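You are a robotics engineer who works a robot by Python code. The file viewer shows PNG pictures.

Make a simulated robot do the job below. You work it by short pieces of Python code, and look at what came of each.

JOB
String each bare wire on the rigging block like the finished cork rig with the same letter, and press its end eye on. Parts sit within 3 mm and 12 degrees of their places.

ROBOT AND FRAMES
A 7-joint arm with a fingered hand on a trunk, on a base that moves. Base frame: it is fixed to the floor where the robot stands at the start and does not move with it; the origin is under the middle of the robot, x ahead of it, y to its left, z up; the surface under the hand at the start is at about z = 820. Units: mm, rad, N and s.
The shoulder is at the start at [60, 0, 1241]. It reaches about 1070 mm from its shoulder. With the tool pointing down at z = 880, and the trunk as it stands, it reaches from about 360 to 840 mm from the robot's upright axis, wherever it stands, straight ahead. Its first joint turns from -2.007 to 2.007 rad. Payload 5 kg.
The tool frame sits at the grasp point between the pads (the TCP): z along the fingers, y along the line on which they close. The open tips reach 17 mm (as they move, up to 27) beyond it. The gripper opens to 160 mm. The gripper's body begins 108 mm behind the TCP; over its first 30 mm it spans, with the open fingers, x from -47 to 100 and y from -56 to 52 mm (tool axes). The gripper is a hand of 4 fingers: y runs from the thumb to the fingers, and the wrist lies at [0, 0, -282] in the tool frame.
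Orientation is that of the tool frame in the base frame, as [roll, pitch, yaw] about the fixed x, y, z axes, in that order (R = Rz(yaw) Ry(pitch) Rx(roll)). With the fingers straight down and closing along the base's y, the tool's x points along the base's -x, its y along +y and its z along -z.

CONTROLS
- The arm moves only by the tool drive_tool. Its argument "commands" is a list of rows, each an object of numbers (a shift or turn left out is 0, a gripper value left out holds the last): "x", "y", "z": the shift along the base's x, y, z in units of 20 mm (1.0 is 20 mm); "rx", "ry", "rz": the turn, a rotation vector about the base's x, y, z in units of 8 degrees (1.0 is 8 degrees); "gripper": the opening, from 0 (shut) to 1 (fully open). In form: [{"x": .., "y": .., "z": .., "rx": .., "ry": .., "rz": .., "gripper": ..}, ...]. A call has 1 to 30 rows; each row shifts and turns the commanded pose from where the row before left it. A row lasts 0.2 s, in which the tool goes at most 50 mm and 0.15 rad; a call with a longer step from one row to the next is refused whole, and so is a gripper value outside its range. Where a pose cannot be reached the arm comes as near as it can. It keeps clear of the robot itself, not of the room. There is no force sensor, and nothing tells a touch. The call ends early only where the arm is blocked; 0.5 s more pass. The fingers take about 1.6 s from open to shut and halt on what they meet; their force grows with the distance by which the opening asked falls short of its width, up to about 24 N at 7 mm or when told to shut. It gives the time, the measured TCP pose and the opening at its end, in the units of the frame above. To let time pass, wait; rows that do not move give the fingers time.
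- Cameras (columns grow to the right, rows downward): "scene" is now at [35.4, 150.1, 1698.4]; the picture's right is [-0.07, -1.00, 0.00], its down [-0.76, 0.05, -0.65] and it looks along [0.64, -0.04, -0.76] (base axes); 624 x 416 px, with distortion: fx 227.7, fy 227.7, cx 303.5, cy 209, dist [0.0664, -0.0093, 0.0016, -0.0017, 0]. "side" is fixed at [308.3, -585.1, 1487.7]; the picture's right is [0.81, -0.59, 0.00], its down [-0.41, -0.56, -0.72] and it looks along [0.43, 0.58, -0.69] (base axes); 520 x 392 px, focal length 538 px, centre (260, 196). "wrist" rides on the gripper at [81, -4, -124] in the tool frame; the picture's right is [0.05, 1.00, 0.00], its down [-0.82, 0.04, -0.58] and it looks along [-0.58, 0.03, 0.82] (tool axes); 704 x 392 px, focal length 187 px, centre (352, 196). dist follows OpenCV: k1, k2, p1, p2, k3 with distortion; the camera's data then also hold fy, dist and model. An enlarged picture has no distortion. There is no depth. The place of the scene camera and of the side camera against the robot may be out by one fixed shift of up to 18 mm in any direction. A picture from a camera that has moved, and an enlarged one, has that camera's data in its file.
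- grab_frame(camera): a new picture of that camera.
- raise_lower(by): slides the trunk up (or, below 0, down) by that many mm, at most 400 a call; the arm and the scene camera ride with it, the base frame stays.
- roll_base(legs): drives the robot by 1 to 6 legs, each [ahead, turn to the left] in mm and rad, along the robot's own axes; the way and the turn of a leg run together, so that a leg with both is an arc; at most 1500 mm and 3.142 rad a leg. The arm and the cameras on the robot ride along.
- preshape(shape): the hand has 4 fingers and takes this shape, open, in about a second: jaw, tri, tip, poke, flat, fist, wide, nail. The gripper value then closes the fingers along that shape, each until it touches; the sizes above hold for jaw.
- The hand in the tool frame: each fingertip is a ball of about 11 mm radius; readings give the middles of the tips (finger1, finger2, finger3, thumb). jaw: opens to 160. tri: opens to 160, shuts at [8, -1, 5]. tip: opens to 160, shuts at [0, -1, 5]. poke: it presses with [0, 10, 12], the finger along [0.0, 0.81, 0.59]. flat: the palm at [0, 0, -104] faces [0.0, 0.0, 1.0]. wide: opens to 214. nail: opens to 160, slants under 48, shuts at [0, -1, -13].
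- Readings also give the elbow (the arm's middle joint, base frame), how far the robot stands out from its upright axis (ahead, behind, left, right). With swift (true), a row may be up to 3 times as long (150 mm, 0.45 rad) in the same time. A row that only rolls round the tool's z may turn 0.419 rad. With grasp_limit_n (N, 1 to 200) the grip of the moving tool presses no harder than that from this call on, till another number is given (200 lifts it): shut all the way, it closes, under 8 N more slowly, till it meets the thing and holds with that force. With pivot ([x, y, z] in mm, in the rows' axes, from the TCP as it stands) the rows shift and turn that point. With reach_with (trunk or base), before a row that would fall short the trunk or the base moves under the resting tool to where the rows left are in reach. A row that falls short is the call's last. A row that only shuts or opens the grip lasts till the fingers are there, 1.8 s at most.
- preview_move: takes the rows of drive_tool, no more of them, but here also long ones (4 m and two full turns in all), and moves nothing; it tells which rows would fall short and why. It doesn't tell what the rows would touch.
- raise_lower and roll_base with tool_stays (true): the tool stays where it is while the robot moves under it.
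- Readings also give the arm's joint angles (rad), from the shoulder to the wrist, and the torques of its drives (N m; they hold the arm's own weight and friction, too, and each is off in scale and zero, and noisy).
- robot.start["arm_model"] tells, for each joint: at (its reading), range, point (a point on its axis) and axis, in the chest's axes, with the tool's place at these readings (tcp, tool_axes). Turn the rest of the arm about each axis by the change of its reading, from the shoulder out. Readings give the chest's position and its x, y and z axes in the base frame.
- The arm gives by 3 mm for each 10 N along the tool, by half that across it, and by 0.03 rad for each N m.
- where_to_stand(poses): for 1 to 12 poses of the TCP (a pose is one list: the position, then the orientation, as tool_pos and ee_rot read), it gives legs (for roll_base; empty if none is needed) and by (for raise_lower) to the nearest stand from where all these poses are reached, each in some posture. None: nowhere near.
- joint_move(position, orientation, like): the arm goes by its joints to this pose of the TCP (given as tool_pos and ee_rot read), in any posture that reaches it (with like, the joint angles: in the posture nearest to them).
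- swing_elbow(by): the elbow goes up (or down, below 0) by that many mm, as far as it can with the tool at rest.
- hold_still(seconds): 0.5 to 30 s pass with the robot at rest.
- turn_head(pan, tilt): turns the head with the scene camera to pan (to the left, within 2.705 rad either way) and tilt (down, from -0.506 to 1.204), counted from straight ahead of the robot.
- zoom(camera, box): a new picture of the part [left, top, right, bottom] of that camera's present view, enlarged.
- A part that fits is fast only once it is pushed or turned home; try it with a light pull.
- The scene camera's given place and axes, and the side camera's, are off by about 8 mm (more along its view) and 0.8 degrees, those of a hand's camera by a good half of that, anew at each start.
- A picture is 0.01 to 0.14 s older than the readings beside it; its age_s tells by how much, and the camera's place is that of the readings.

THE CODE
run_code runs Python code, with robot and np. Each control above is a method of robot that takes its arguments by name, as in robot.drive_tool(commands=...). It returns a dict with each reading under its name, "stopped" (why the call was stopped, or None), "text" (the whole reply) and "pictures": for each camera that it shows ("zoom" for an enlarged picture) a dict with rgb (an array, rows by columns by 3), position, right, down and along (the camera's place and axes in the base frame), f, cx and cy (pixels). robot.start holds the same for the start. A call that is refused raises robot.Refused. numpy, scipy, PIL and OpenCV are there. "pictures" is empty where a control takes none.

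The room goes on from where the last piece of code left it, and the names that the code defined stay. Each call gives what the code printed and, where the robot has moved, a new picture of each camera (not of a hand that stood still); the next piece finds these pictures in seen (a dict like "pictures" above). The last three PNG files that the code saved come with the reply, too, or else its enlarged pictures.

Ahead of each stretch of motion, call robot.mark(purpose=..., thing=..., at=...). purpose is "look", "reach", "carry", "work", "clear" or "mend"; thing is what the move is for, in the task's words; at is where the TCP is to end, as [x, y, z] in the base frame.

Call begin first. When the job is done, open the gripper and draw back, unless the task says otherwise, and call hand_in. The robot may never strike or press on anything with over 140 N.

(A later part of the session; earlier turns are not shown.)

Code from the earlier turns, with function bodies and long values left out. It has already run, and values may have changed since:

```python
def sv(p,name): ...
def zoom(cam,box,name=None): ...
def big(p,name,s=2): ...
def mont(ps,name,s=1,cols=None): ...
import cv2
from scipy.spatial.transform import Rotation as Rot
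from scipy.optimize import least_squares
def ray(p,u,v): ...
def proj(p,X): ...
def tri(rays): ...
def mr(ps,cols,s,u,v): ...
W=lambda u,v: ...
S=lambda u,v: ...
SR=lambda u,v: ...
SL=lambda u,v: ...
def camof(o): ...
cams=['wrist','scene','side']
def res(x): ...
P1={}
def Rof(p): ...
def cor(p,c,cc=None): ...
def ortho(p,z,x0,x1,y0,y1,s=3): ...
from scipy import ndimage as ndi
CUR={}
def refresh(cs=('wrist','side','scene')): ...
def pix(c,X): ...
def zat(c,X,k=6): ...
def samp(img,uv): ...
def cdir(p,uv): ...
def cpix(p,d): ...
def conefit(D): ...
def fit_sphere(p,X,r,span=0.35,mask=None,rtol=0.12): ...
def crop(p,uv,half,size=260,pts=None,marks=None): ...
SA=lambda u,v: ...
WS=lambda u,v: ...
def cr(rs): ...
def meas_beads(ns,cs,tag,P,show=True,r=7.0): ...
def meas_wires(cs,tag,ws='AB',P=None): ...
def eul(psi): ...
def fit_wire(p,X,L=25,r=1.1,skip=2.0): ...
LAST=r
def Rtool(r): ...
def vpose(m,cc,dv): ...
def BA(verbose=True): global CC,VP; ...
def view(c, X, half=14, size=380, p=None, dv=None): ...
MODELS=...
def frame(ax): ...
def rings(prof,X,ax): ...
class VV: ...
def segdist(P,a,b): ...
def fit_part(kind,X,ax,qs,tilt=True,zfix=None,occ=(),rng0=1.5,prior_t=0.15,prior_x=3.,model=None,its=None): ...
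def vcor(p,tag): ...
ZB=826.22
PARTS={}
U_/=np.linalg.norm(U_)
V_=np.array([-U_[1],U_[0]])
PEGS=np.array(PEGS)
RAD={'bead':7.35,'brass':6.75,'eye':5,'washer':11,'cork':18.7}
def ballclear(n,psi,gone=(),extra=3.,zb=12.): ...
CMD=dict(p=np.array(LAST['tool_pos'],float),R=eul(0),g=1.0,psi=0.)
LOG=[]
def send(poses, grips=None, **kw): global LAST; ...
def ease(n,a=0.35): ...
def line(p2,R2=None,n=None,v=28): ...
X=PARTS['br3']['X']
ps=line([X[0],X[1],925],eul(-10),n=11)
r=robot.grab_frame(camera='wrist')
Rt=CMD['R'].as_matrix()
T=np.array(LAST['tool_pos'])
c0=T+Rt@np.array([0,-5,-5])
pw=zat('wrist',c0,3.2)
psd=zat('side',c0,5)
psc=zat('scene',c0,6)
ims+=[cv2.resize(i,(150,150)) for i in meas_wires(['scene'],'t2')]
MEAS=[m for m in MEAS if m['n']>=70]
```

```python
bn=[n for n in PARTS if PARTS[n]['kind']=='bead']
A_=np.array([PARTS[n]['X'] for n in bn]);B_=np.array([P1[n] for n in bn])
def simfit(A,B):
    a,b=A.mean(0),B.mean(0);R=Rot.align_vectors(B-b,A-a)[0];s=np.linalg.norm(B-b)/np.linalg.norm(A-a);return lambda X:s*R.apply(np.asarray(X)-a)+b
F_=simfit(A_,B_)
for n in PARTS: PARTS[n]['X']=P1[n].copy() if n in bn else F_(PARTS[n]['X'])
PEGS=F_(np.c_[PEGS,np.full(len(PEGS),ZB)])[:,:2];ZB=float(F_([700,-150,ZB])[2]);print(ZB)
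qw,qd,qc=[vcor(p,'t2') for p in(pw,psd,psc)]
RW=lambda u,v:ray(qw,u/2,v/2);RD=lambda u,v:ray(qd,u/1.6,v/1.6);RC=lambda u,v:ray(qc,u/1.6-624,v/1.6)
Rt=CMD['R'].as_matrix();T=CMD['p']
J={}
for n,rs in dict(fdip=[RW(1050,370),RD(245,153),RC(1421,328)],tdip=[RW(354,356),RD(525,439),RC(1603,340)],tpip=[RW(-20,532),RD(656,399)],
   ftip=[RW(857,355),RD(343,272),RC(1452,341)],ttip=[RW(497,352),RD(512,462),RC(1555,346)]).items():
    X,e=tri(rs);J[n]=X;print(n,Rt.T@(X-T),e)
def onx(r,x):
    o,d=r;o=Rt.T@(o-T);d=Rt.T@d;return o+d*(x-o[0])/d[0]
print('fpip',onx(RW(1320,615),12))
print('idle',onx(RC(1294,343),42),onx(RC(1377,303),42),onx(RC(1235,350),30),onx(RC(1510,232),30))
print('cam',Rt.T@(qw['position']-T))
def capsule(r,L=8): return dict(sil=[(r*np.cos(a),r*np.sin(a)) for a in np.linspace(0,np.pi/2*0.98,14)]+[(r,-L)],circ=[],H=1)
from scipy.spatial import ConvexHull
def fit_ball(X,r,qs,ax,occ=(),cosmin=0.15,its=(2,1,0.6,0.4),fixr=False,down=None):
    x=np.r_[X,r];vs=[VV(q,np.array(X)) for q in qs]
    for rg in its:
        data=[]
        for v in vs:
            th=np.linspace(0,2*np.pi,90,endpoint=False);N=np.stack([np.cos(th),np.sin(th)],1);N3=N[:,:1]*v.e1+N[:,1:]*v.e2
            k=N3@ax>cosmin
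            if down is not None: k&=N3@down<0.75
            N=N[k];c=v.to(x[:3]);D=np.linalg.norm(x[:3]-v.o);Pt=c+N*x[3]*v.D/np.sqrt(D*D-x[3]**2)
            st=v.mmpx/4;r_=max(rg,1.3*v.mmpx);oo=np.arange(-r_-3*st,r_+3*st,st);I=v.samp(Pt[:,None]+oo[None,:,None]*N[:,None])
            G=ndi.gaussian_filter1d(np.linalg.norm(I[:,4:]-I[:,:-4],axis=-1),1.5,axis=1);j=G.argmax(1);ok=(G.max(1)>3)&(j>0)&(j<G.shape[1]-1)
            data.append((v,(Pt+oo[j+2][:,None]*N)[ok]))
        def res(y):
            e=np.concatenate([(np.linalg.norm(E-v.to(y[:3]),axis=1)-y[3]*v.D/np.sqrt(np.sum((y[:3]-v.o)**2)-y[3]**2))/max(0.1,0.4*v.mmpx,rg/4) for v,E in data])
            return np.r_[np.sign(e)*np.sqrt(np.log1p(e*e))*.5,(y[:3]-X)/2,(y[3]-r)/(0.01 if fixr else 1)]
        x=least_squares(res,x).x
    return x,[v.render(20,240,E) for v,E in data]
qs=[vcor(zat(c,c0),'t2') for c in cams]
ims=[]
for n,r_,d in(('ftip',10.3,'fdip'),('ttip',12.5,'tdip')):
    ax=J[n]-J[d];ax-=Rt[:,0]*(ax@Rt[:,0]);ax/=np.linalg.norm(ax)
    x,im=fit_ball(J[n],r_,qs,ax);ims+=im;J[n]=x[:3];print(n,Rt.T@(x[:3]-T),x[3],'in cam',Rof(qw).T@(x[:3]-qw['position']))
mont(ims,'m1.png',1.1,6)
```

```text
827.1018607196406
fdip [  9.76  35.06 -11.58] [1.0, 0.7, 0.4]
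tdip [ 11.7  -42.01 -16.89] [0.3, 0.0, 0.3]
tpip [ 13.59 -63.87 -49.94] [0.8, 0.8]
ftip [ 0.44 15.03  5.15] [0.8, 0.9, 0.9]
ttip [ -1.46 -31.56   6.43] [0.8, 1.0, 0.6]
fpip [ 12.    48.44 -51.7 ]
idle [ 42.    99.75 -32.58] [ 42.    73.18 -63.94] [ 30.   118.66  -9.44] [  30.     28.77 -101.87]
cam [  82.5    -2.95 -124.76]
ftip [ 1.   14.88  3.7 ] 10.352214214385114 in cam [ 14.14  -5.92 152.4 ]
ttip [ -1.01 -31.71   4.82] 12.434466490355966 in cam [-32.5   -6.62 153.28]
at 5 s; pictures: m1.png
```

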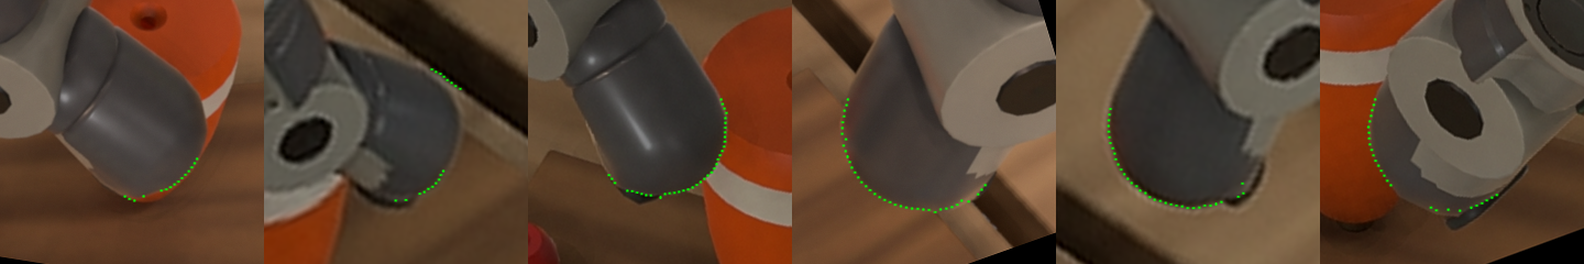

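```python
print('thumb nail',onx(RD(490,538),4),onx(RC(1567,373),4),tri([RD(492,538),RC(1567,373)])[1],Rt.T@(tri([RD(492,538),RC(1567,373)])[0]-T))
print('finger nail',onx(RD(312,329),3))
X=PARTS['br3']['X'];print(X)
tgt=X-Rt@np.array([0,-7.0,0]);tgt[2]=ZB+18+14
ps=line(tgt,n=5)
r=send(ps,[17.5/160]*len(ps))
refresh()
c0=CMD['p']+Rt@np.array([0,-7,12])
pw=zat('wrist',c0,5);psd=zat('side',c0,6);psc=zat('scene',c0,6)
big(pw,'m1.png',2);mont([psd,psc],'m2.png',1.6)
```

```text
thumb nail [  4.   -35.8   20.14] [  4.   -39.34  17.79] [0.4, 0.4] [  6.32 -38.22  15.66]
finger nail [ 3.   16.13 18.94]
[ 783.49 -308.02  835.15]
t6.6 n5 cmd [ 784.71 -301.13  859.1 ] read-cmd [-1.31 -1.47  0.2 ] [ 0.04  0.4  -0.06] gap 17.8 tips [0.1, 18.6, 5.9] [0.4, -21.5, 5.1] trunk 140.0
at 7 s; pictures: scene, wrist, side, m1.png, m2.png
```

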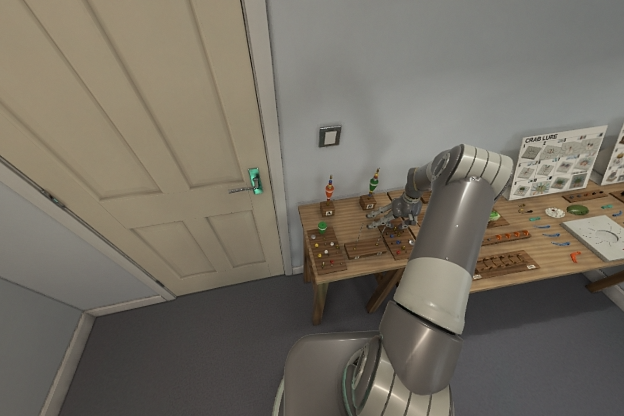

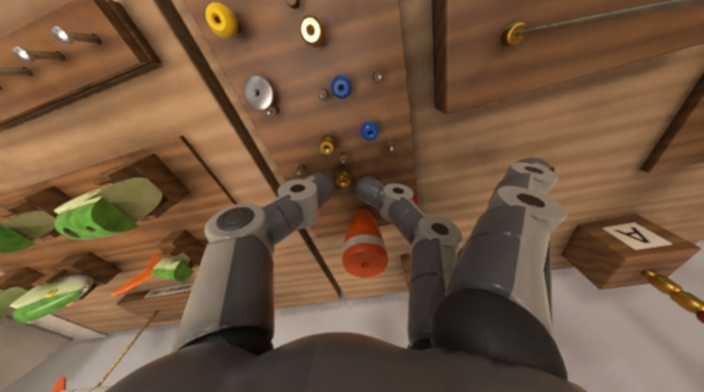

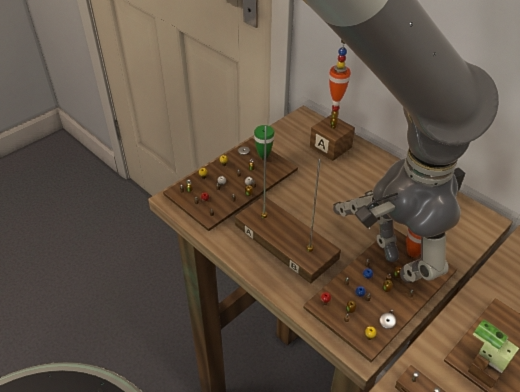

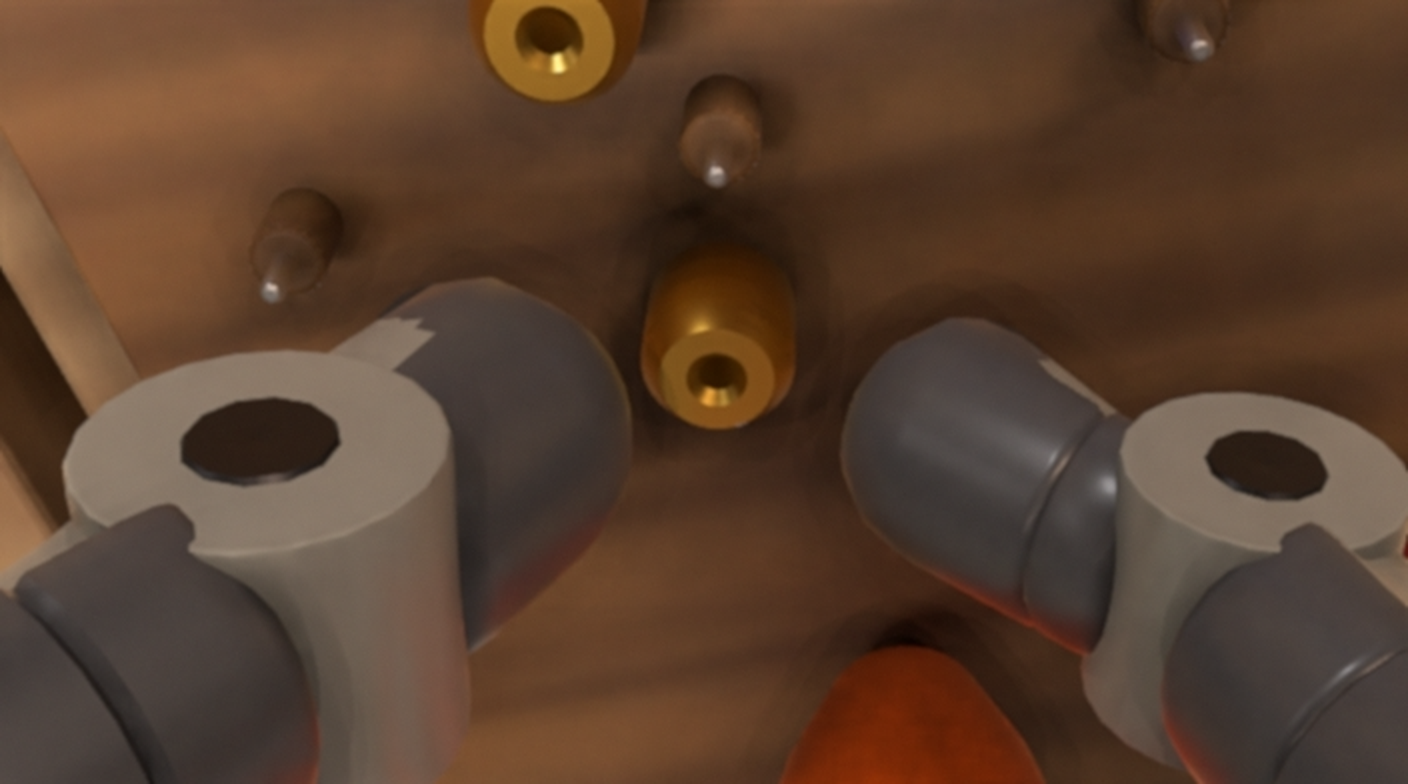

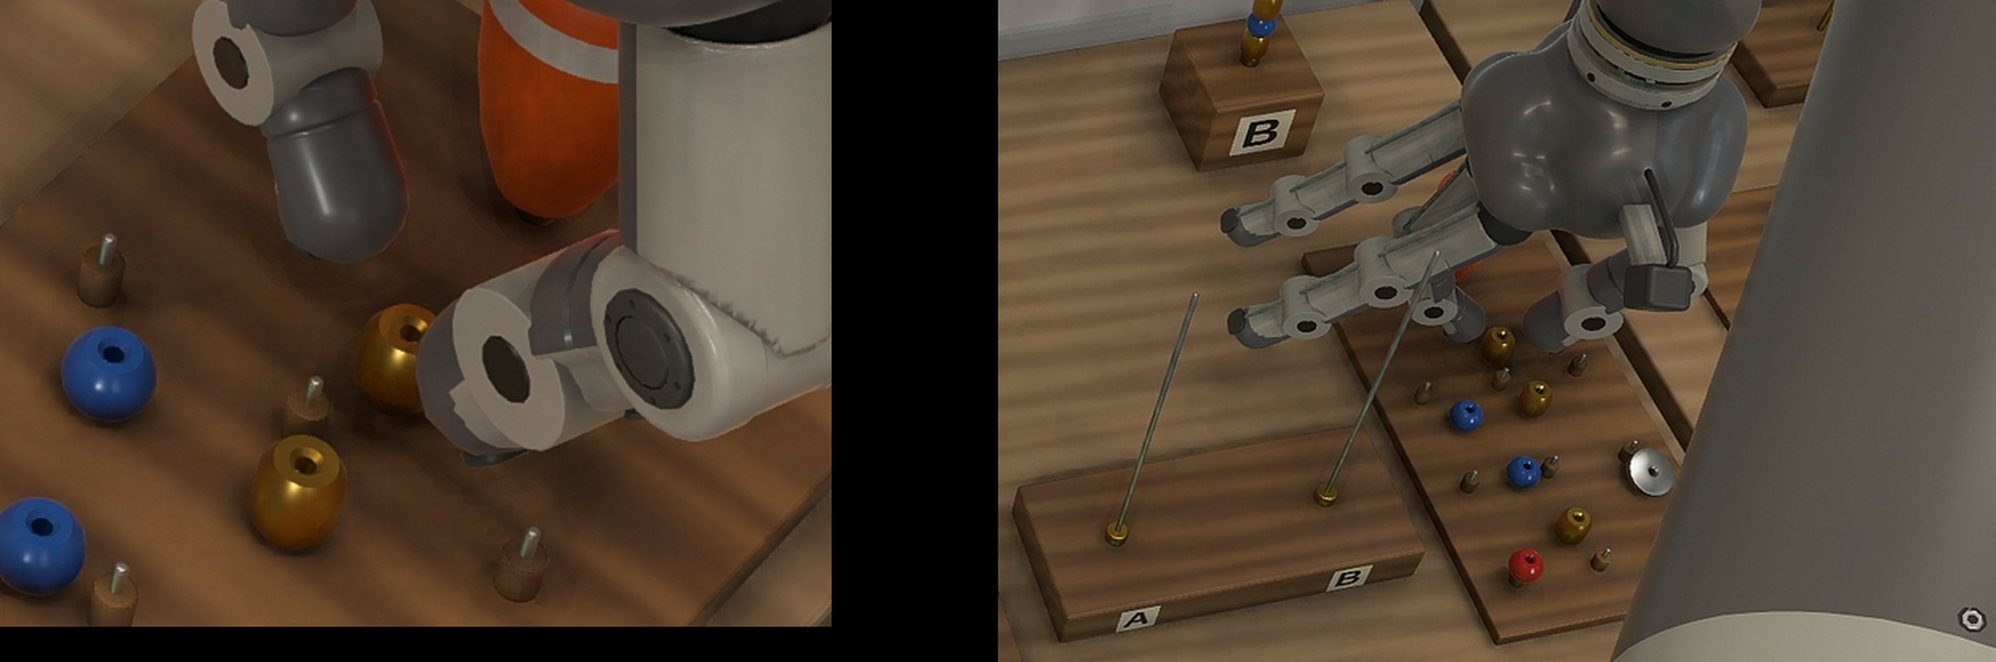

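```python
GONE=set()
SAMP={n:P1[n].copy() for n in('sAblue','sAred','sAred0','sByel','sBblue')}
HAND=dict(  # capsules in tool axes, origin at the pinch middle (tip centres at z=0)
 f=[([0,19,0],[0,40,-17],10.6),([0,40,-17],[0,53,-57],13.5),([0,53,-57],[0,33,-107],13.5)],
 t=[([0,-21,0],[0,-33,-21],12.8),([0,-33,-21],[0,-57,-55],15),([0,-57,-55],[0,-42,-110],18)],
 i=[([s*30,124,-16],[s*30,33,-107],14) for s in(1,-1)],
 b=[([sx,sy,-140],[sx,sy,-165],32) for sx in(-17,17) for sy in(-24,22)]+[([0,0,-165],[0,0,-290],42),([50,3,-135],[84,3,-129],20)])
def hand_caps(p,R,gap=17.5,keys='ftib'):
    out=[];d=(gap-17.5)/2
    for k in keys:
        for i,(a,b,r) in enumerate(HAND[k]):
            a=np.array(a,float);b=np.array(b,float)
            if k in'ft':
                s=1 if k=='f' else -1;a[1]+=s*d*(1,.8,.45)[i];b[1]+=s*d*(.8,.45,0)[i]
            out.append((p+R@a,p+R@b,r))
    return out
def visible(o,X,caps,m):
    pts=o+np.linspace(0.02,1,90)[:,None]*(X-o);pts=pts[np.linalg.norm(pts-o,axis=1)>28]
    return all(segdist(pts,a,b).min()>r+m for a,b,r in caps)
def pin_dir(p,X):
    v=VV(cor(p,p['cam']),np.array(X,float));g=np.arange(-3,3.01,0.08);UV=np.stack(np.meshgrid(g,g),-1);I=v.samp(UV)
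    s=I[...,2]*1.0-0.35*I[...,0];s=ndi.gaussian_filter(s,3);j=np.unravel_index(s.argmax(),s.shape)
    if s.max()-np.median(s)<25: return None
    w=np.maximum(s-(0.6*s.max()+0.4*np.median(s)),0)*(np.linalg.norm(UV-UV[j],axis=-1)<1.2);uv=(UV*w[...,None]).sum((0,1))/w.sum()
    return cdir(p,proj(v.q,v.back(uv)))
def pnp(c,obs,q0,sp=1.0,sr=0.003,verbose=True):
    R0=Rof(q0);o=q0['position']
    def res(x,raw=False):
        R=Rot.from_rotvec(x[3:]).as_matrix()@R0;es=[np.cross(X-o-x[:3],R@d) for n,X,d,s in obs]
        if raw: return es
        return np.concatenate([e/s/np.sqrt(np.sqrt(1+(e@e)/s/s/4)) for e,(n,X,d,s) in zip(es,obs)]+[x[:3]/sp,x[3:]/sr])
    s=least_squares(res,np.zeros(6),x_scale=[1,1,1,.003,.003,.003]);x=s.x
    sd=np.sqrt(np.diag(np.linalg.inv(s.jac.T@s.jac)))
    if verbose: print(' pnp',c,x[:3],x[3:]*1000,'sd',sd[:3],' '.join('%s:%.2f'%(ob[0],np.linalg.norm(e)) for ob,e in zip(obs,res(x,True))))
    R=Rot.from_rotvec(x[3:]).as_matrix()@R0
    return dict(position=o+x[:3],right=R[:,0],down=R[:,1],along=R[:,2])
PIN_Z=12.0
def landmarks(c,caps,maxn=9,pins=True,skip=(),near=None):
    q=cor(CUR[c],c);h,w=CUR[c]['rgb'].shape[:2];o=q['position'];cand=[]
    for n,P in PARTS.items():
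        if n not in GONE and n not in skip and P['kind'] in('bead','brass') : cand.append((n,P['X'],P['kind']))
    cand+=[(n,X,'bead') for n,X in SAMP.items()]
    if pins:
        for i,g in enumerate(PEGS):
            if all(n in GONE or np.linalg.norm(P['X'][:2]-g)>(3 if P['kind']!='cork' else 25) for n,P in PARTS.items()): cand.append(('p%d'%i,np.r_[g,ZB+PIN_Z],'pin'))
    ok=[]
    for n,X,k in cand:
        if (X-o)@q['along']<40: continue
        u,v=pix(c,X);m=q['f']*9/((X-o)@q['along'])*1.4
        if not(m<u<w-m and m<v<h-m) or (c=='wrist' and (abs(u-w/2)>290 or v>330)): continue
        if not visible(o,X,caps,8 if k!='pin' else 4): continue
        ok.append((np.linalg.norm(X-(o if near is None else near))*(1.0 if k=='bead' else 1.3 if k=='brass' else 1.8),n,X,k))
    obs=[]
    for _,n,X,k in sorted(ok,key=lambda a:a[0])[:maxn]:
        p=zat(c,X)
        if k=='bead':
            f=fit_sphere(p,X,7.35,rtol=0.06)
            if f and f['n']>=70: obs.append((n,X,f['d'],0.1))
        elif k=='brass':
            qq=cor(p,c);f=fit_part(k,X,[0,0,1],[qq],tilt=False);d=Rof(qq).T@(f['X']-qq['position']);obs.append((n,X,d/np.linalg.norm(d),0.2))
        else:
            d=pin_dir(p,X)
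            if d is not None: obs.append((n,X,d,0.3))
    return obs
def setpose(p,pose):
    q=dict(p);q.update(pose);return q
caps=hand_caps(CMD['p']+Rt@[0,-5,5],Rt)
ob=landmarks('wrist',caps,14);PW=pnp('wrist',[o for o in ob if o[0][0]!='p'],cor(CUR['wrist'],'wrist'))
for n,X,d,s in ob:
    if n[0]=='p':
        dd=Rof(PW)@d;print(n,PW['position']+dd*((X-PW['position'])@dd)-X,dd)
PC=pnp('scene',landmarks('scene',caps,8,pins=False),cor(CUR['scene'],'scene'),0.4,0.0006)
qw,qd,qc=setpose(pw,PW),cor(psd,'side'),setpose(psc,PC)
T=CMD['p'];print('cam',Rt.T@(PW['position']-T))
for n,rs in dict(fdip=[RW(1267,465),RD(231,62),RC(1434,312)],tdip=[RW(260,441),RD(505,370),RC(1593,324)],
   ftip=[RW(965,445),RD(347,201),RC(1464,321)],ttip=[RW(478,432),RD(487,383),RC(1550,327)]).items():
    X,e=tri(rs);J[n]=X;print(n,Rt.T@(X-T),e)
qs=[qw,qd,qc];ims=[]
for n,r_,d in(('ftip',10.4,'fdip'),('ttip',12.4,'tdip')):
    ax=J[n]-J[d];ax-=Rt[:,0]*(ax@Rt[:,0]);ax/=np.linalg.norm(ax)
    x,im=fit_ball(J[n],r_,qs,ax,cosmin=-0.1,its=(1.2,.8,.5,.4));ims+=im;J[n]=x[:3];print(n,Rt.T@(x[:3]-T),x[3],'in cam',Rof(qw).T@(x[:3]-qw['position']))
mont(ims,'m1.png',1.1,6)
print('edges',onx(RW(632,432),0),onx(RW(842,445),0),'brass',Rt.T@(PARTS['br3']['X']-T))
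```

```text
pnp wrist [-0.79 -0.73 -0.59] [-1.04  1.31  0.05] sd [0.46 0.43 0.7 ] bl2:0.03 br2:0.07
p12 [ 0.16 -0.07  0.  ] [ 0.06  0.12 -0.99]
p13 [ 0.26 -0.38  0.09] [ 0.1  -0.16 -0.98]
p15 [0.27 0.   0.11] [ 0.37  0.15 -0.92]
p16 [ 0.37 -0.24  0.19] [ 0.4  -0.1  -0.91]
p14 [-4.   -0.69 -0.14] [ 0.1  -0.4  -0.91]
p17 [ 0.38 -0.44  0.35] [ 0.41 -0.33 -0.85]
 pnp scene [ 0.03 -0.03  0.  ] [-0.14 -0.06  0.27] sd [0.3  0.31 0.26] yL1:0.04 redL:0.14 sAblue:0.04 wh1:0.13 sAred:0.02 yL2:0.04 wh2:0.06 redR1:0.03
cam [  83.37   -3.37 -124.12]
fdip [ 10.26  33.94 -10.63] [0.4, 0.1, 0.3]
tdip [ 12.82 -37.04 -16.17] [0.3, 0.1, 0.3]
ftip [-0.63 13.78  7.64] [0.4, 0.4, 0.2]
ttip [  1.13 -25.91   5.42] [0.6, 1.3, 0.8]
ftip [ 0.14 13.91  6.54] 10.238110480200932 in cam [ 13.46  -5.76 155.19]
ttip [  0.18 -26.42   4.68] 12.852247480001223 in cam [-26.83  -6.3  152.58]
edges [  0.   -13.74   7.1 ] [0.   3.67 6.39] brass [ 0.   -7.   23.96]
at 7 s; pictures: m1.png
```

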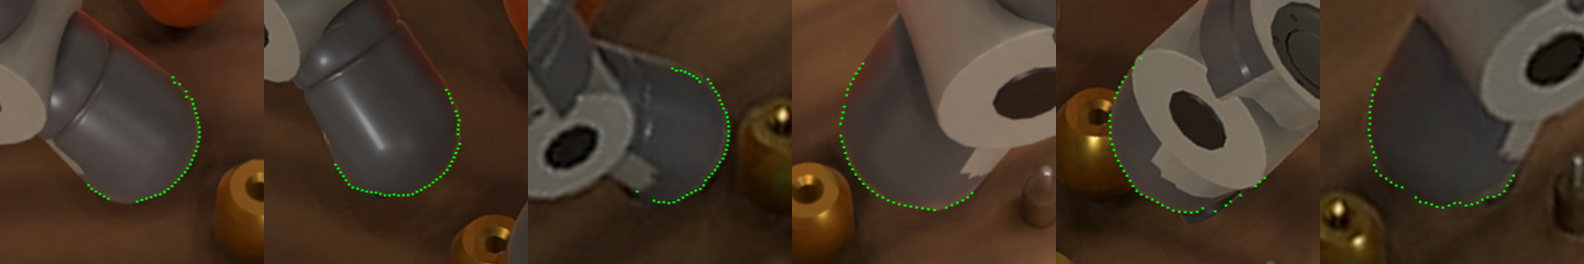

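```python
PIN_Z=12.8
ob=landmarks('wrist',caps,14);PW=pnp('wrist',ob,cor(CUR['wrist'],'wrist'))
qw=setpose(pw,PW);print('edges',onx(RW(632,432),0),onx(RW(842,445),0))
pinch=T+Rt@np.array([0.15,-5.0,5.6])
PINCH_C=Rof(PW).T@(pinch-PW['position']);R_CT=Rof(PW).T@Rt   # pinch point and tool axes in the camera frame
print(PINCH_C,R_CT)
def handpose(PW): 
    R=Rof(PW);return PW['position']+R@PINCH_C,R@R_CT
OFF=np.array([0.15,-5.0,5.6])
def gap_edges(PW=None,gap=17.5):
    # inner edges of both tips in the hand frame, from the wrist picture alone
    q0=cor(CUR['wrist'],'wrist');c=q0['position']+Rof(q0)@PINCH_C;p=zat('wrist',c);q=cor(p,'wrist');R=Rof(q)@R_CT
    img=ndi.gaussian_filter(p['rgb'].astype(float),(0.7,0.7,0));ys=np.arange(-gap/2-9,gap/2+9,0.04);zs=np.arange(-7,7.1,0.5)
    I=samp(img,proj(q,c+ys[None,:,None]*R[:,1]+zs[:,None,None]*R[:,2]))
    grey=(I[...,2]+3)/(I[...,0]+3);out=[]
    for sg in(-1,1):
        pts=[]
        for i,z in enumerate(zs):
            g=grey[i][::-sg];yy=ys[::-sg];ref=np.median(g[10:60]);k=np.argmax(np.abs(g-ref)>0.2)
            G=np.linalg.norm(I[i][::-sg][6:]-I[i][::-sg][:-6],axis=1);lo=max(k-18,0);j=lo+G[lo:k+10].argmax()+3;pts.append(yy[j])
        pts=np.array(pts);co=np.polyfit(zs,pts,2)
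        for _ in range(3):
            e=np.abs(pts-np.polyval(co,zs));k=e<=max(0.05,np.median(e)*1.5);co=np.polyfit(zs[k],pts[k],2)
        zz=np.clip(-co[1]/2/co[0],-5,5);out.append((np.polyval(co,zz),zz))
    return np.array(out),p
e,_=gap_edges();print(e)
X=PARTS['br3']['X'];goal=np.r_[X[:2],ZB+13.7]
r=send(line(CMD['p']+goal-pinch,n=4))
refresh()
caps=hand_caps(goal,Rt)
PW=pnp('wrist',landmarks('wrist',caps,9,near=goal),cor(CUR['wrist'],'wrist'))
hp,hR=handpose(PW);print('pinch-goal',hp-goal,'rot',np.degrees(Rot.from_matrix(hR@Rt.T).as_rotvec()))
e,pw=gap_edges();print(e)
f=fit_part('brass',X,[0,0,1],[setpose(pw,PW)],tilt=False,zfix=X[2],occ=caps);print('part in hand',hR.T@(f['X']-hp),f['X']-X)
mont([pw,zat('side',goal),zat('scene',goal)],'m1.png',1,3)
```

```text
pnp wrist [-0.71 -0.71 -0.87] [-0.93  1.38  0.47] sd [0.42 0.42 0.44] bl2:0.07 br2:0.05 p12:0.20 p13:0.31 p15:0.14 p16:0.13 p14:4.05 p17:0.15
edges [  0.   -13.65   7.28] [0.   3.75 6.58]
[ -5.51  -5.86 153.65] [[ 0.05  1.    0.  ]
 [-0.82  0.04 -0.57]
 [-0.57  0.03  0.82]]
[[-8.44 -2.47]
 [ 8.94  1.3 ]]
t7.9 n4 cmd [ 784.51 -303.13  846.4 ] read-cmd [-1.51 -0.57  0.3 ] [ 0.02  0.29 -0.06] gap 17.7 tips [0.1, 18.6, 5.9] [0.2, -21.2, 3.4] trunk 140.0 
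 pnp wrist [ 0.37  0.36 -0.56] [ 0.93 -0.44 -1.15] sd [0.4  0.4  0.45] p16:0.05 p15:0.13 p13:0.09 p14:0.15 p12:0.08
pinch-goal [ 0.08 -0.05  0.58] rot [-0.01 -0.06 -0.06]
[[-8.32 -1.8 ]
 [ 8.9   1.26]]
part in hand [0.1  0.03 6.24] [0. 0. 0.]
at 8 s; pictures: scene, wrist, side
```

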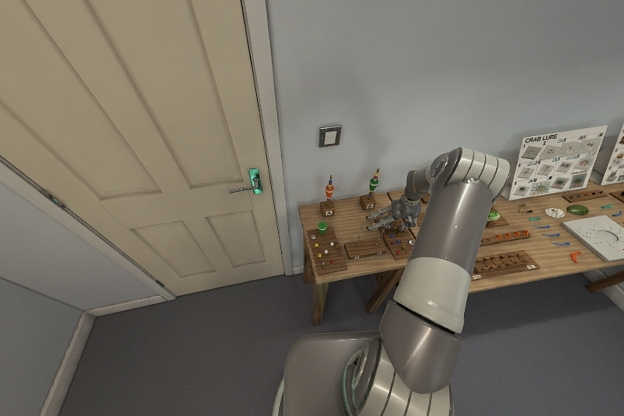

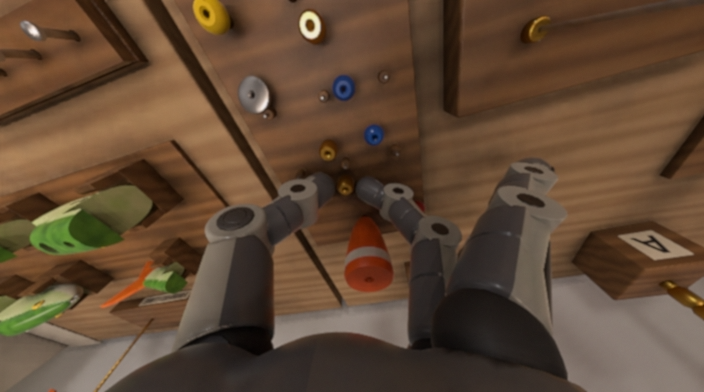

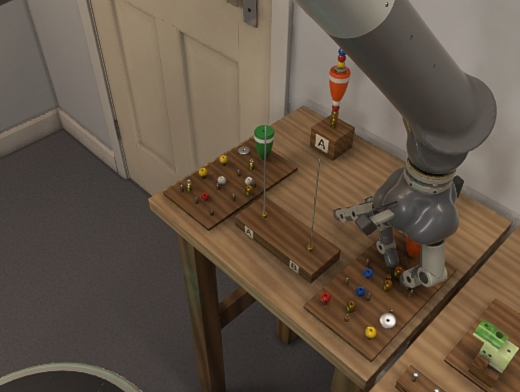

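```python
def grip(g,**kw): return send([(CMD['p'],CMD['R'])],[g],**kw)
r=grip(0,grasp_limit_n=5)
refresh()
pw=zat('wrist',goal);pc=zat('scene',goal)
f=fit_part('brass',X,[0,0,1],[setpose(pw,PW),setpose(pc,PC)],occ=hand_caps(goal,Rt,13,'ft'));print(f['X']-X,np.degrees(f['ax'][:2]),f['stat'])
mont(f['ims'],'m2.png',1.5)
mont([pw,zat('side',goal),pc],'m1.png',1,3)
```

```text
t9.0 n1 cmd [ 784.51 -303.13  846.4 ] read-cmd [-1.41 -0.57  0.3 ] [ 0.02  0.29 -0.06] gap 10.0 tips [0.2, 14.7, 5.7] [0.2, -17.1, 4.0] trunk 140.0 
[-0.56  0.44  0.4 ] [0.65 0.4 ] [[31, 20, 25, 32], [46, 31, 25, 12]]
at 9 s; pictures: scene, wrist, side, m2.png
```

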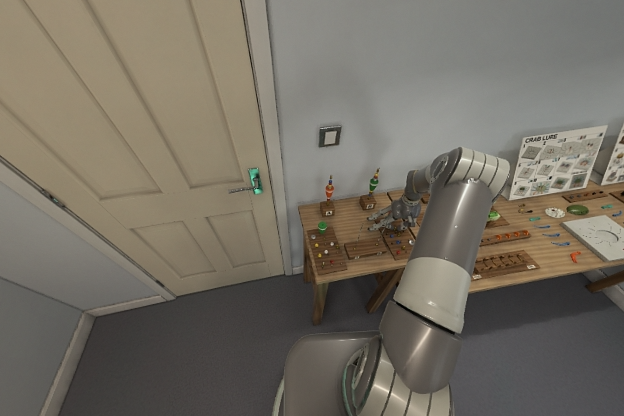

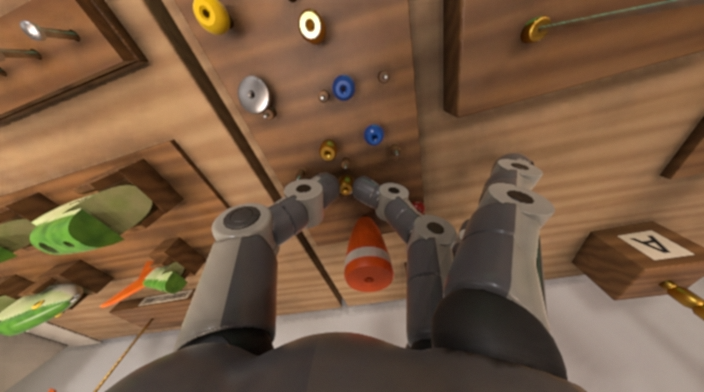

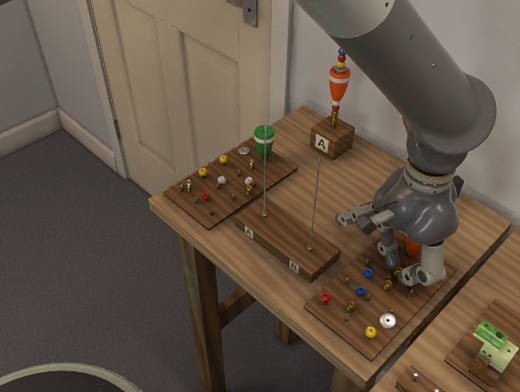

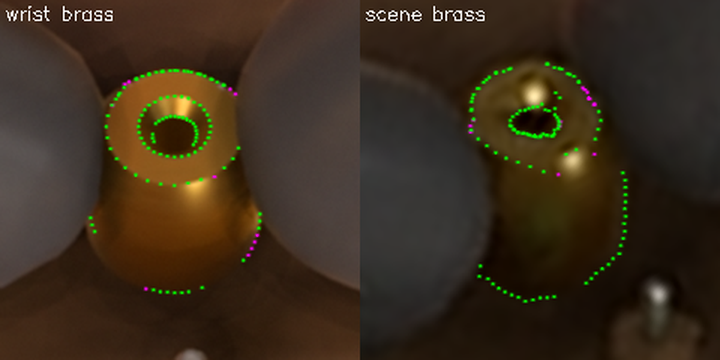

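```python
print(LAST['fingertips'])
WIRE={'A':P1['wAtop'].copy(),'B':P1['wBtop'].copy()}
ZC=ZB+20.7   # collar top, refined later
STACK={'A':[],'B':[]}
def obstacles(skip=()):
    O=[]
    for w,X in WIRE.items():
        O.append(('wire'+w,np.r_[X[:2],ZB],X,1.2));z=ZC
        for k in STACK[w]:
            H=MODELS[k]['H']
            if k=='eye': O.append(('eye'+w,X-[0,0,8],X+[0,0,14],5.5));continue
            if k=='cork': O.append(('cork'+w,np.r_[X[:2],z+25],np.r_[X[:2],z+H-6],20))
            else: O.append((k+w,np.r_[X[:2],z+H/2],np.r_[X[:2],z+H/2],RAD[k]+1))
            z+=H
    for n,P in PARTS.items():
        if n in GONE or n in skip: continue
        X=P['X']
        if P['kind']=='cork': O+=[(n,X+[0,0,-8],X+[0,0,2],19.5),(n,X+[0,0,-25],X+[0,0,-25],16),(n,X+[0,0,-43],X+[0,0,-35],11)]
        elif P['kind']=='eye': O.append((n,X,X+[0,0,15],5.2))
        elif P['kind']=='washer':
            for a in rings([(8,0)],X,P['ax'])[0][::8]: O.append((n,a,a,3))
        elif P['kind']=='brass': O.append((n,X-[0,0,2],X+[0,0,2.5],6.9))
        else: O.append((n,X,X,7.4))
    for i,g in enumerate(PEGS):
        if any(n in skip and np.linalg.norm(P['X'][:2]-g)<3 for n,P in PARTS.items()): continue
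        O+=[('peg%d'%i,np.r_[g,ZB+3],np.r_[g,ZB+6],3.7),('pin%d'%i,np.r_[g,ZB+8],np.r_[g,ZB+12.5],1.1)]
    for n in('sAblue','sByel'):
        X=SAMP[n];O+=[(n,np.r_[X[:2],1000],np.r_[X[:2],1064],9),(n,np.r_[X[:2],940],np.r_[X[:2],990],20),(n,np.r_[X[:2],830],np.r_[X[:2],855],36)]
    m=(WIRE['A']+WIRE['B'])[:2]/2
    for a in(-22,0,22): O.append(('block',np.r_[m+a*U_+75*V_,831],np.r_[m+a*U_-75*V_,831],12.5))
    return O
def segseg(a,b,C,D):
    ts=np.linspace(0,1,max(2,int(np.linalg.norm(b-a)/2.5)+1));P=a+ts[:,None]*(b-a);E=D-C
    t=np.clip(np.einsum('pok,ok->po',P[:,None]-C[None],E)/np.maximum((E*E).sum(1),1e-9),0,1)
    return np.linalg.norm(P[:,None]-C[None]-t[...,None]*E[None],axis=-1).min(0)
def clear(p,R,gap,O,held=None):
    C=np.array([o[1] for o in O]);D=np.array([o[2] for o in O]);rr=np.array([o[3] for o in O]);best=(999,'','')
    for k in 'ftib'+('h' if held else ''):
        for a,b,r in (hand_caps(p,R,gap,k) if k!='h' else [(p+R@[0,0,held[0]],p+R@[0,0,held[1]],held[2])]):
            d=segseg(a,b,C,D)-rr-r;j=d.argmin()
            if d[j]<best[0]: best=(round(float(d[j]),1),k,O[j][0])
    return best
def pinch_now(): return CMD['p']+CMD['R'].apply(OFF)
def plan(wps,R2=None,turn=(0.15,0.85),sig=18,vmax=42,v0=5,v1=4,acc=8,wmax=0.14,dpsi=None):
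    # wps: way points of the pinch middle; dpsi: yaw to turn (deg), may exceed 180
    P=np.array([pinch_now()]+[np.asarray(w,float) for w in wps]);R1=CMD['R'];R2=R1 if R2 is None else R2
    sl=np.r_[0,np.cumsum(np.linalg.norm(np.diff(P,axis=0),axis=1))];n=max(int(sl[-1]),20);s=np.linspace(0,sl[-1],n)
    Q=np.stack([np.interp(s,sl,P[:,k]) for k in range(3)],1);m=n-1
    Qe=np.r_[2*Q[0]-Q[m:0:-1],Q,2*Q[-1]-Q[-2::-1]];Q=ndi.gaussian_filter1d(Qe,sig*n/max(sl[-1],1e-6) if len(P)>2 else 0.1,axis=0,truncate=3)[m:m+n];Q[0]=P[0];Q[-1]=P[-1]
    s=np.r_[0,np.cumsum(np.linalg.norm(np.diff(Q,axis=0),axis=1))];L=s[-1]
    if dpsi is None:
        y=(R2*R1.inv()).apply([1,0,0]);dpsi=np.degrees(np.arctan2(y[1],y[0]))
    rest=(R2*(Rot.from_euler('z',dpsi,degrees=True)*R1).inv()).as_rotvec()
    u=np.clip((s/L-turn[0])/(turn[1]-turn[0]),0,1);k=np.linspace(0,1,101);vv=np.minimum(1,np.minimum(k,1-k)/0.2);cs=np.r_[0,np.cumsum(vv[1:]+vv[:-1])];u=np.interp(u,k,cs/cs[-1])
    ang=abs(np.radians(dpsi))+np.linalg.norm(rest)
    v=np.minimum(np.minimum(vmax,np.sqrt(v0**2+2*acc*s)),np.sqrt(v1**2+2*acc*(L-s)))
    v=np.minimum(v,wmax/np.maximum(np.gradient(u,s)*ang,1e-9))
    t=np.r_[0,np.cumsum(np.diff(s)*2/(v[1:]+v[:-1]))];N=int(np.ceil(t[-1]));tt=np.arange(1,N+1)/N*t[-1]
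    out=[]
    for x in tt:
        q=np.array([np.interp(x,t,Q[:,k]) for k in range(3)]);uu=np.interp(x,t,u)
        R=Rot.from_rotvec(uu*rest)*Rot.from_euler('z',uu*dpsi,degrees=True)*R1;out.append((q-R.apply(OFF),R))
    return out
def check(ps,gap,skip=(),held=None,show=True):
    O=obstacles(skip);p0,R0=CMD['p'],CMD['R'];res=[]
    for i,(p,R) in enumerate(ps):
        w=(R*R0.inv()).as_rotvec();n=int(max(np.linalg.norm(p-p0),np.linalg.norm(w)*130)/5)+1;g=gap[i] if np.ndim(gap) else gap;b=[]
        for s in np.arange(1,n+1)/n:
            Rs=Rot.from_rotvec(s*w)*R0;b.append(clear(p0+s*(p-p0)+Rs.apply(OFF),Rs.as_matrix(),g,O,held))
        res.append(min(b));p0,R0=p,R
    if show: print(len(ps),'rows; clearance',' '.join('%.0f%s%s'%(c,k,'/'+n if c<12 else '') for c,k,n in res))
    return res
def rows_of(ps):
    rows=[];p,R=CMD['p'],CMD['R']
    for p2,R2 in ps:
        d=(p2-p)/20;w=np.degrees((R2*R.inv()).as_rotvec())/8;rows.append(dict(zip(('x','y','z','rx','ry','rz'),map(float,np.r_[d,w]))));p,R=p2,R2
    return rows
def prev(ps): print(robot.preview_move(commands=rows_of(ps))['text'].split('\n')[0])
S=pinch_now();G=np.r_[WIRE['A'][:2],1027.1+6+14.3]
ps=plan([S+[0,0,90],[S[0]-10,S[1]+35,1062],np.r_[G[:2]+[8,-18],1066],G],eul(25),turn=(0.4,0.95))
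check(ps,12,['br3'],held=(4,8,7));prev(ps)
```

```text
[[30.8, 114.1, -6.1], [0.2, 14.7, 5.7], [-29.9, 113.6, -5.7], [0.2, -17.1, 4.0]]
15 rows; clearance 7t/pin17 11h/pin16 14f 14f 26f 51i 53i 63i 43i 36h 34t 33f 22f 10h/wireA 5h/wireA
every row is in reach
at 9 s; pictures: scene, wrist, side
```

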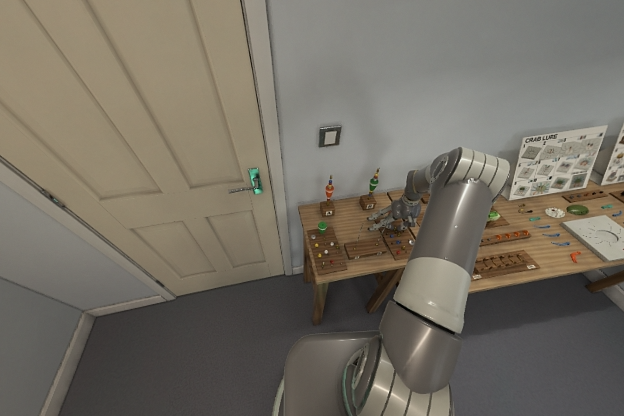

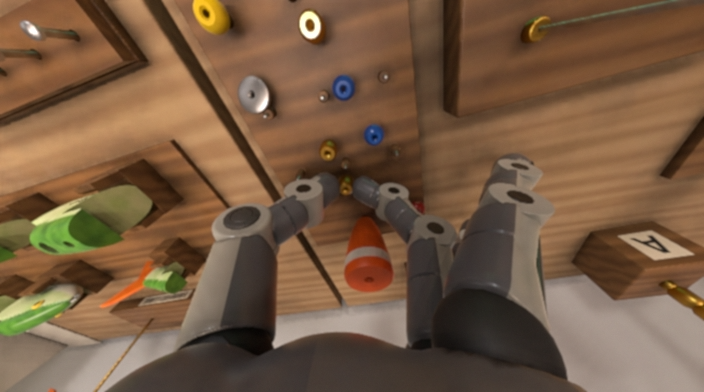

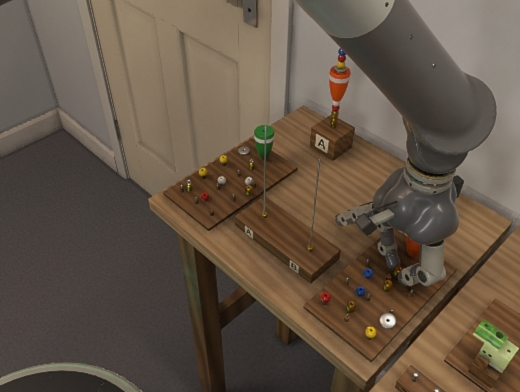

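```python
HAND['i']=[([s*30,119,-13],[s*30,33,-107],14) for s in(1,-1)]+[([s*30,124,-19],[s*30,33,-107],14) for s in(1,-1)]
robot.mark(purpose='carry',thing='brass weight onto wire A',at=[float(WIRE['A'][0]),float(WIRE['A'][1]),1040])
def handcam(p):
    # the wrist picture with its pose given in the hand frame turned upright (z up, x toward the camera's opposite side)
    q=dict(p);Fl=np.diag([-1.,1,-1]);R=Fl@R_CT.T
    q['position']=-R@PINCH_C;q['right'],q['down'],q['along']=R.T;return q
def inhand(kind,X0,gap,ax=(0,0,1),**kw):
    q0=cor(CUR['wrist'],'wrist');p=zat('wrist',q0['position']+Rof(q0)@(PINCH_C+R_CT@np.diag([-1.,1,-1])@np.asarray(X0,float)))
    f=fit_part(kind,X0,ax,[handcam(p)],occ=hand_caps(np.zeros(3),np.diag([-1.,1,-1]),gap,'ft'),**kw)
    print(' in hand',f['X'],np.degrees(f['ax'][:2]),f['stat']);f['p']=p;return f
f0=inhand('brass',[0,0,-6],10)
r=send(line(CMD['p']+[0,0,14],n=3));refresh(['wrist'])
f1=inhand('brass',f0['X'],10)
mont(f0['ims']+f1['ims'],'m1.png',1.5)
```

```text
in hand [-1.28  0.79 -5.01] [ 0.71 -2.46] [[36, 18, 17, 32]]
t10.1 n3 cmd [ 784.51 -303.13  860.4 ] read-cmd [-0.81 -0.87 -0.3 ] [ 0.02  0.29 -0.06] gap 9.8 tips [0.2, 14.7, 5.7] [0.2, -17.1, 4.0] trunk 140.0 
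 in hand [-1.66  0.82 -4.62] [ 1.39 -2.35] [[33, 21, 17, 32]]
at 10 s; pictures: scene, wrist, side, m1.png
```

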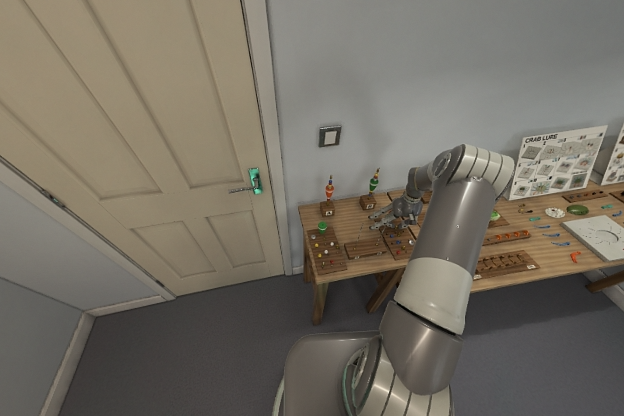

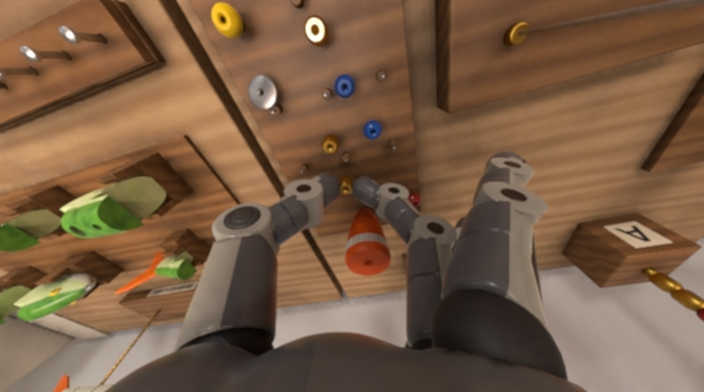

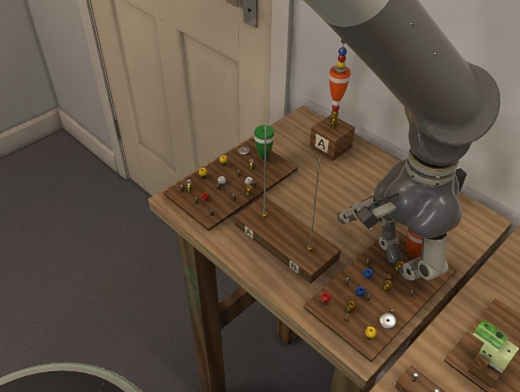

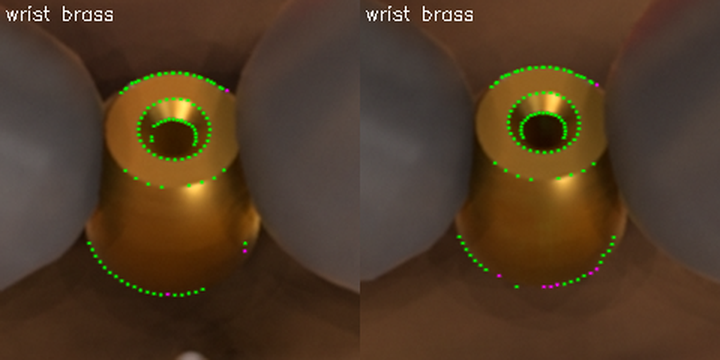

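```python
GONE.add('br3')
S=pinch_now();G=np.r_[WIRE['A'][:2],1027.1+8+14]
ps=plan([S+[0,0,80],[S[0]-10,S[1]+35,1062],np.r_[G[:2]+[8,-18],1066],G],eul(25),turn=(0.4,0.92),v0=8)
check(ps,12,held=(4,8,7))
r=send(ps);refresh()
f1=inhand('brass',f0['X'],10)
big(zat('wrist',G,4),'m1.png',1);mont([zat('side',G-[0,0,10]),zat('scene',G-[0,0,10])],'m2.png',1.3)
```

```text
14 rows; clearance 13h 14f 14f 24f 48h 51i 60i 44i 36i 34t 35f 23f 12h 7h/wireA
t13.2 n14 cmd [ 682.8   -95.02 1054.7 ] read-cmd [-1.4  -0.28  0.6 ] [0.16 0.14 0.07] gap 9.7 tips [0.2, 14.7, 5.7] [0.2, -17.1, 4.0] trunk 140.0 
 in hand [-0.82  0.54 -5.71] [ 1.37 -0.25] [[35, 20, 19, 31]]
at 13 s; pictures: scene, wrist, side, m1.png, m2.png
```

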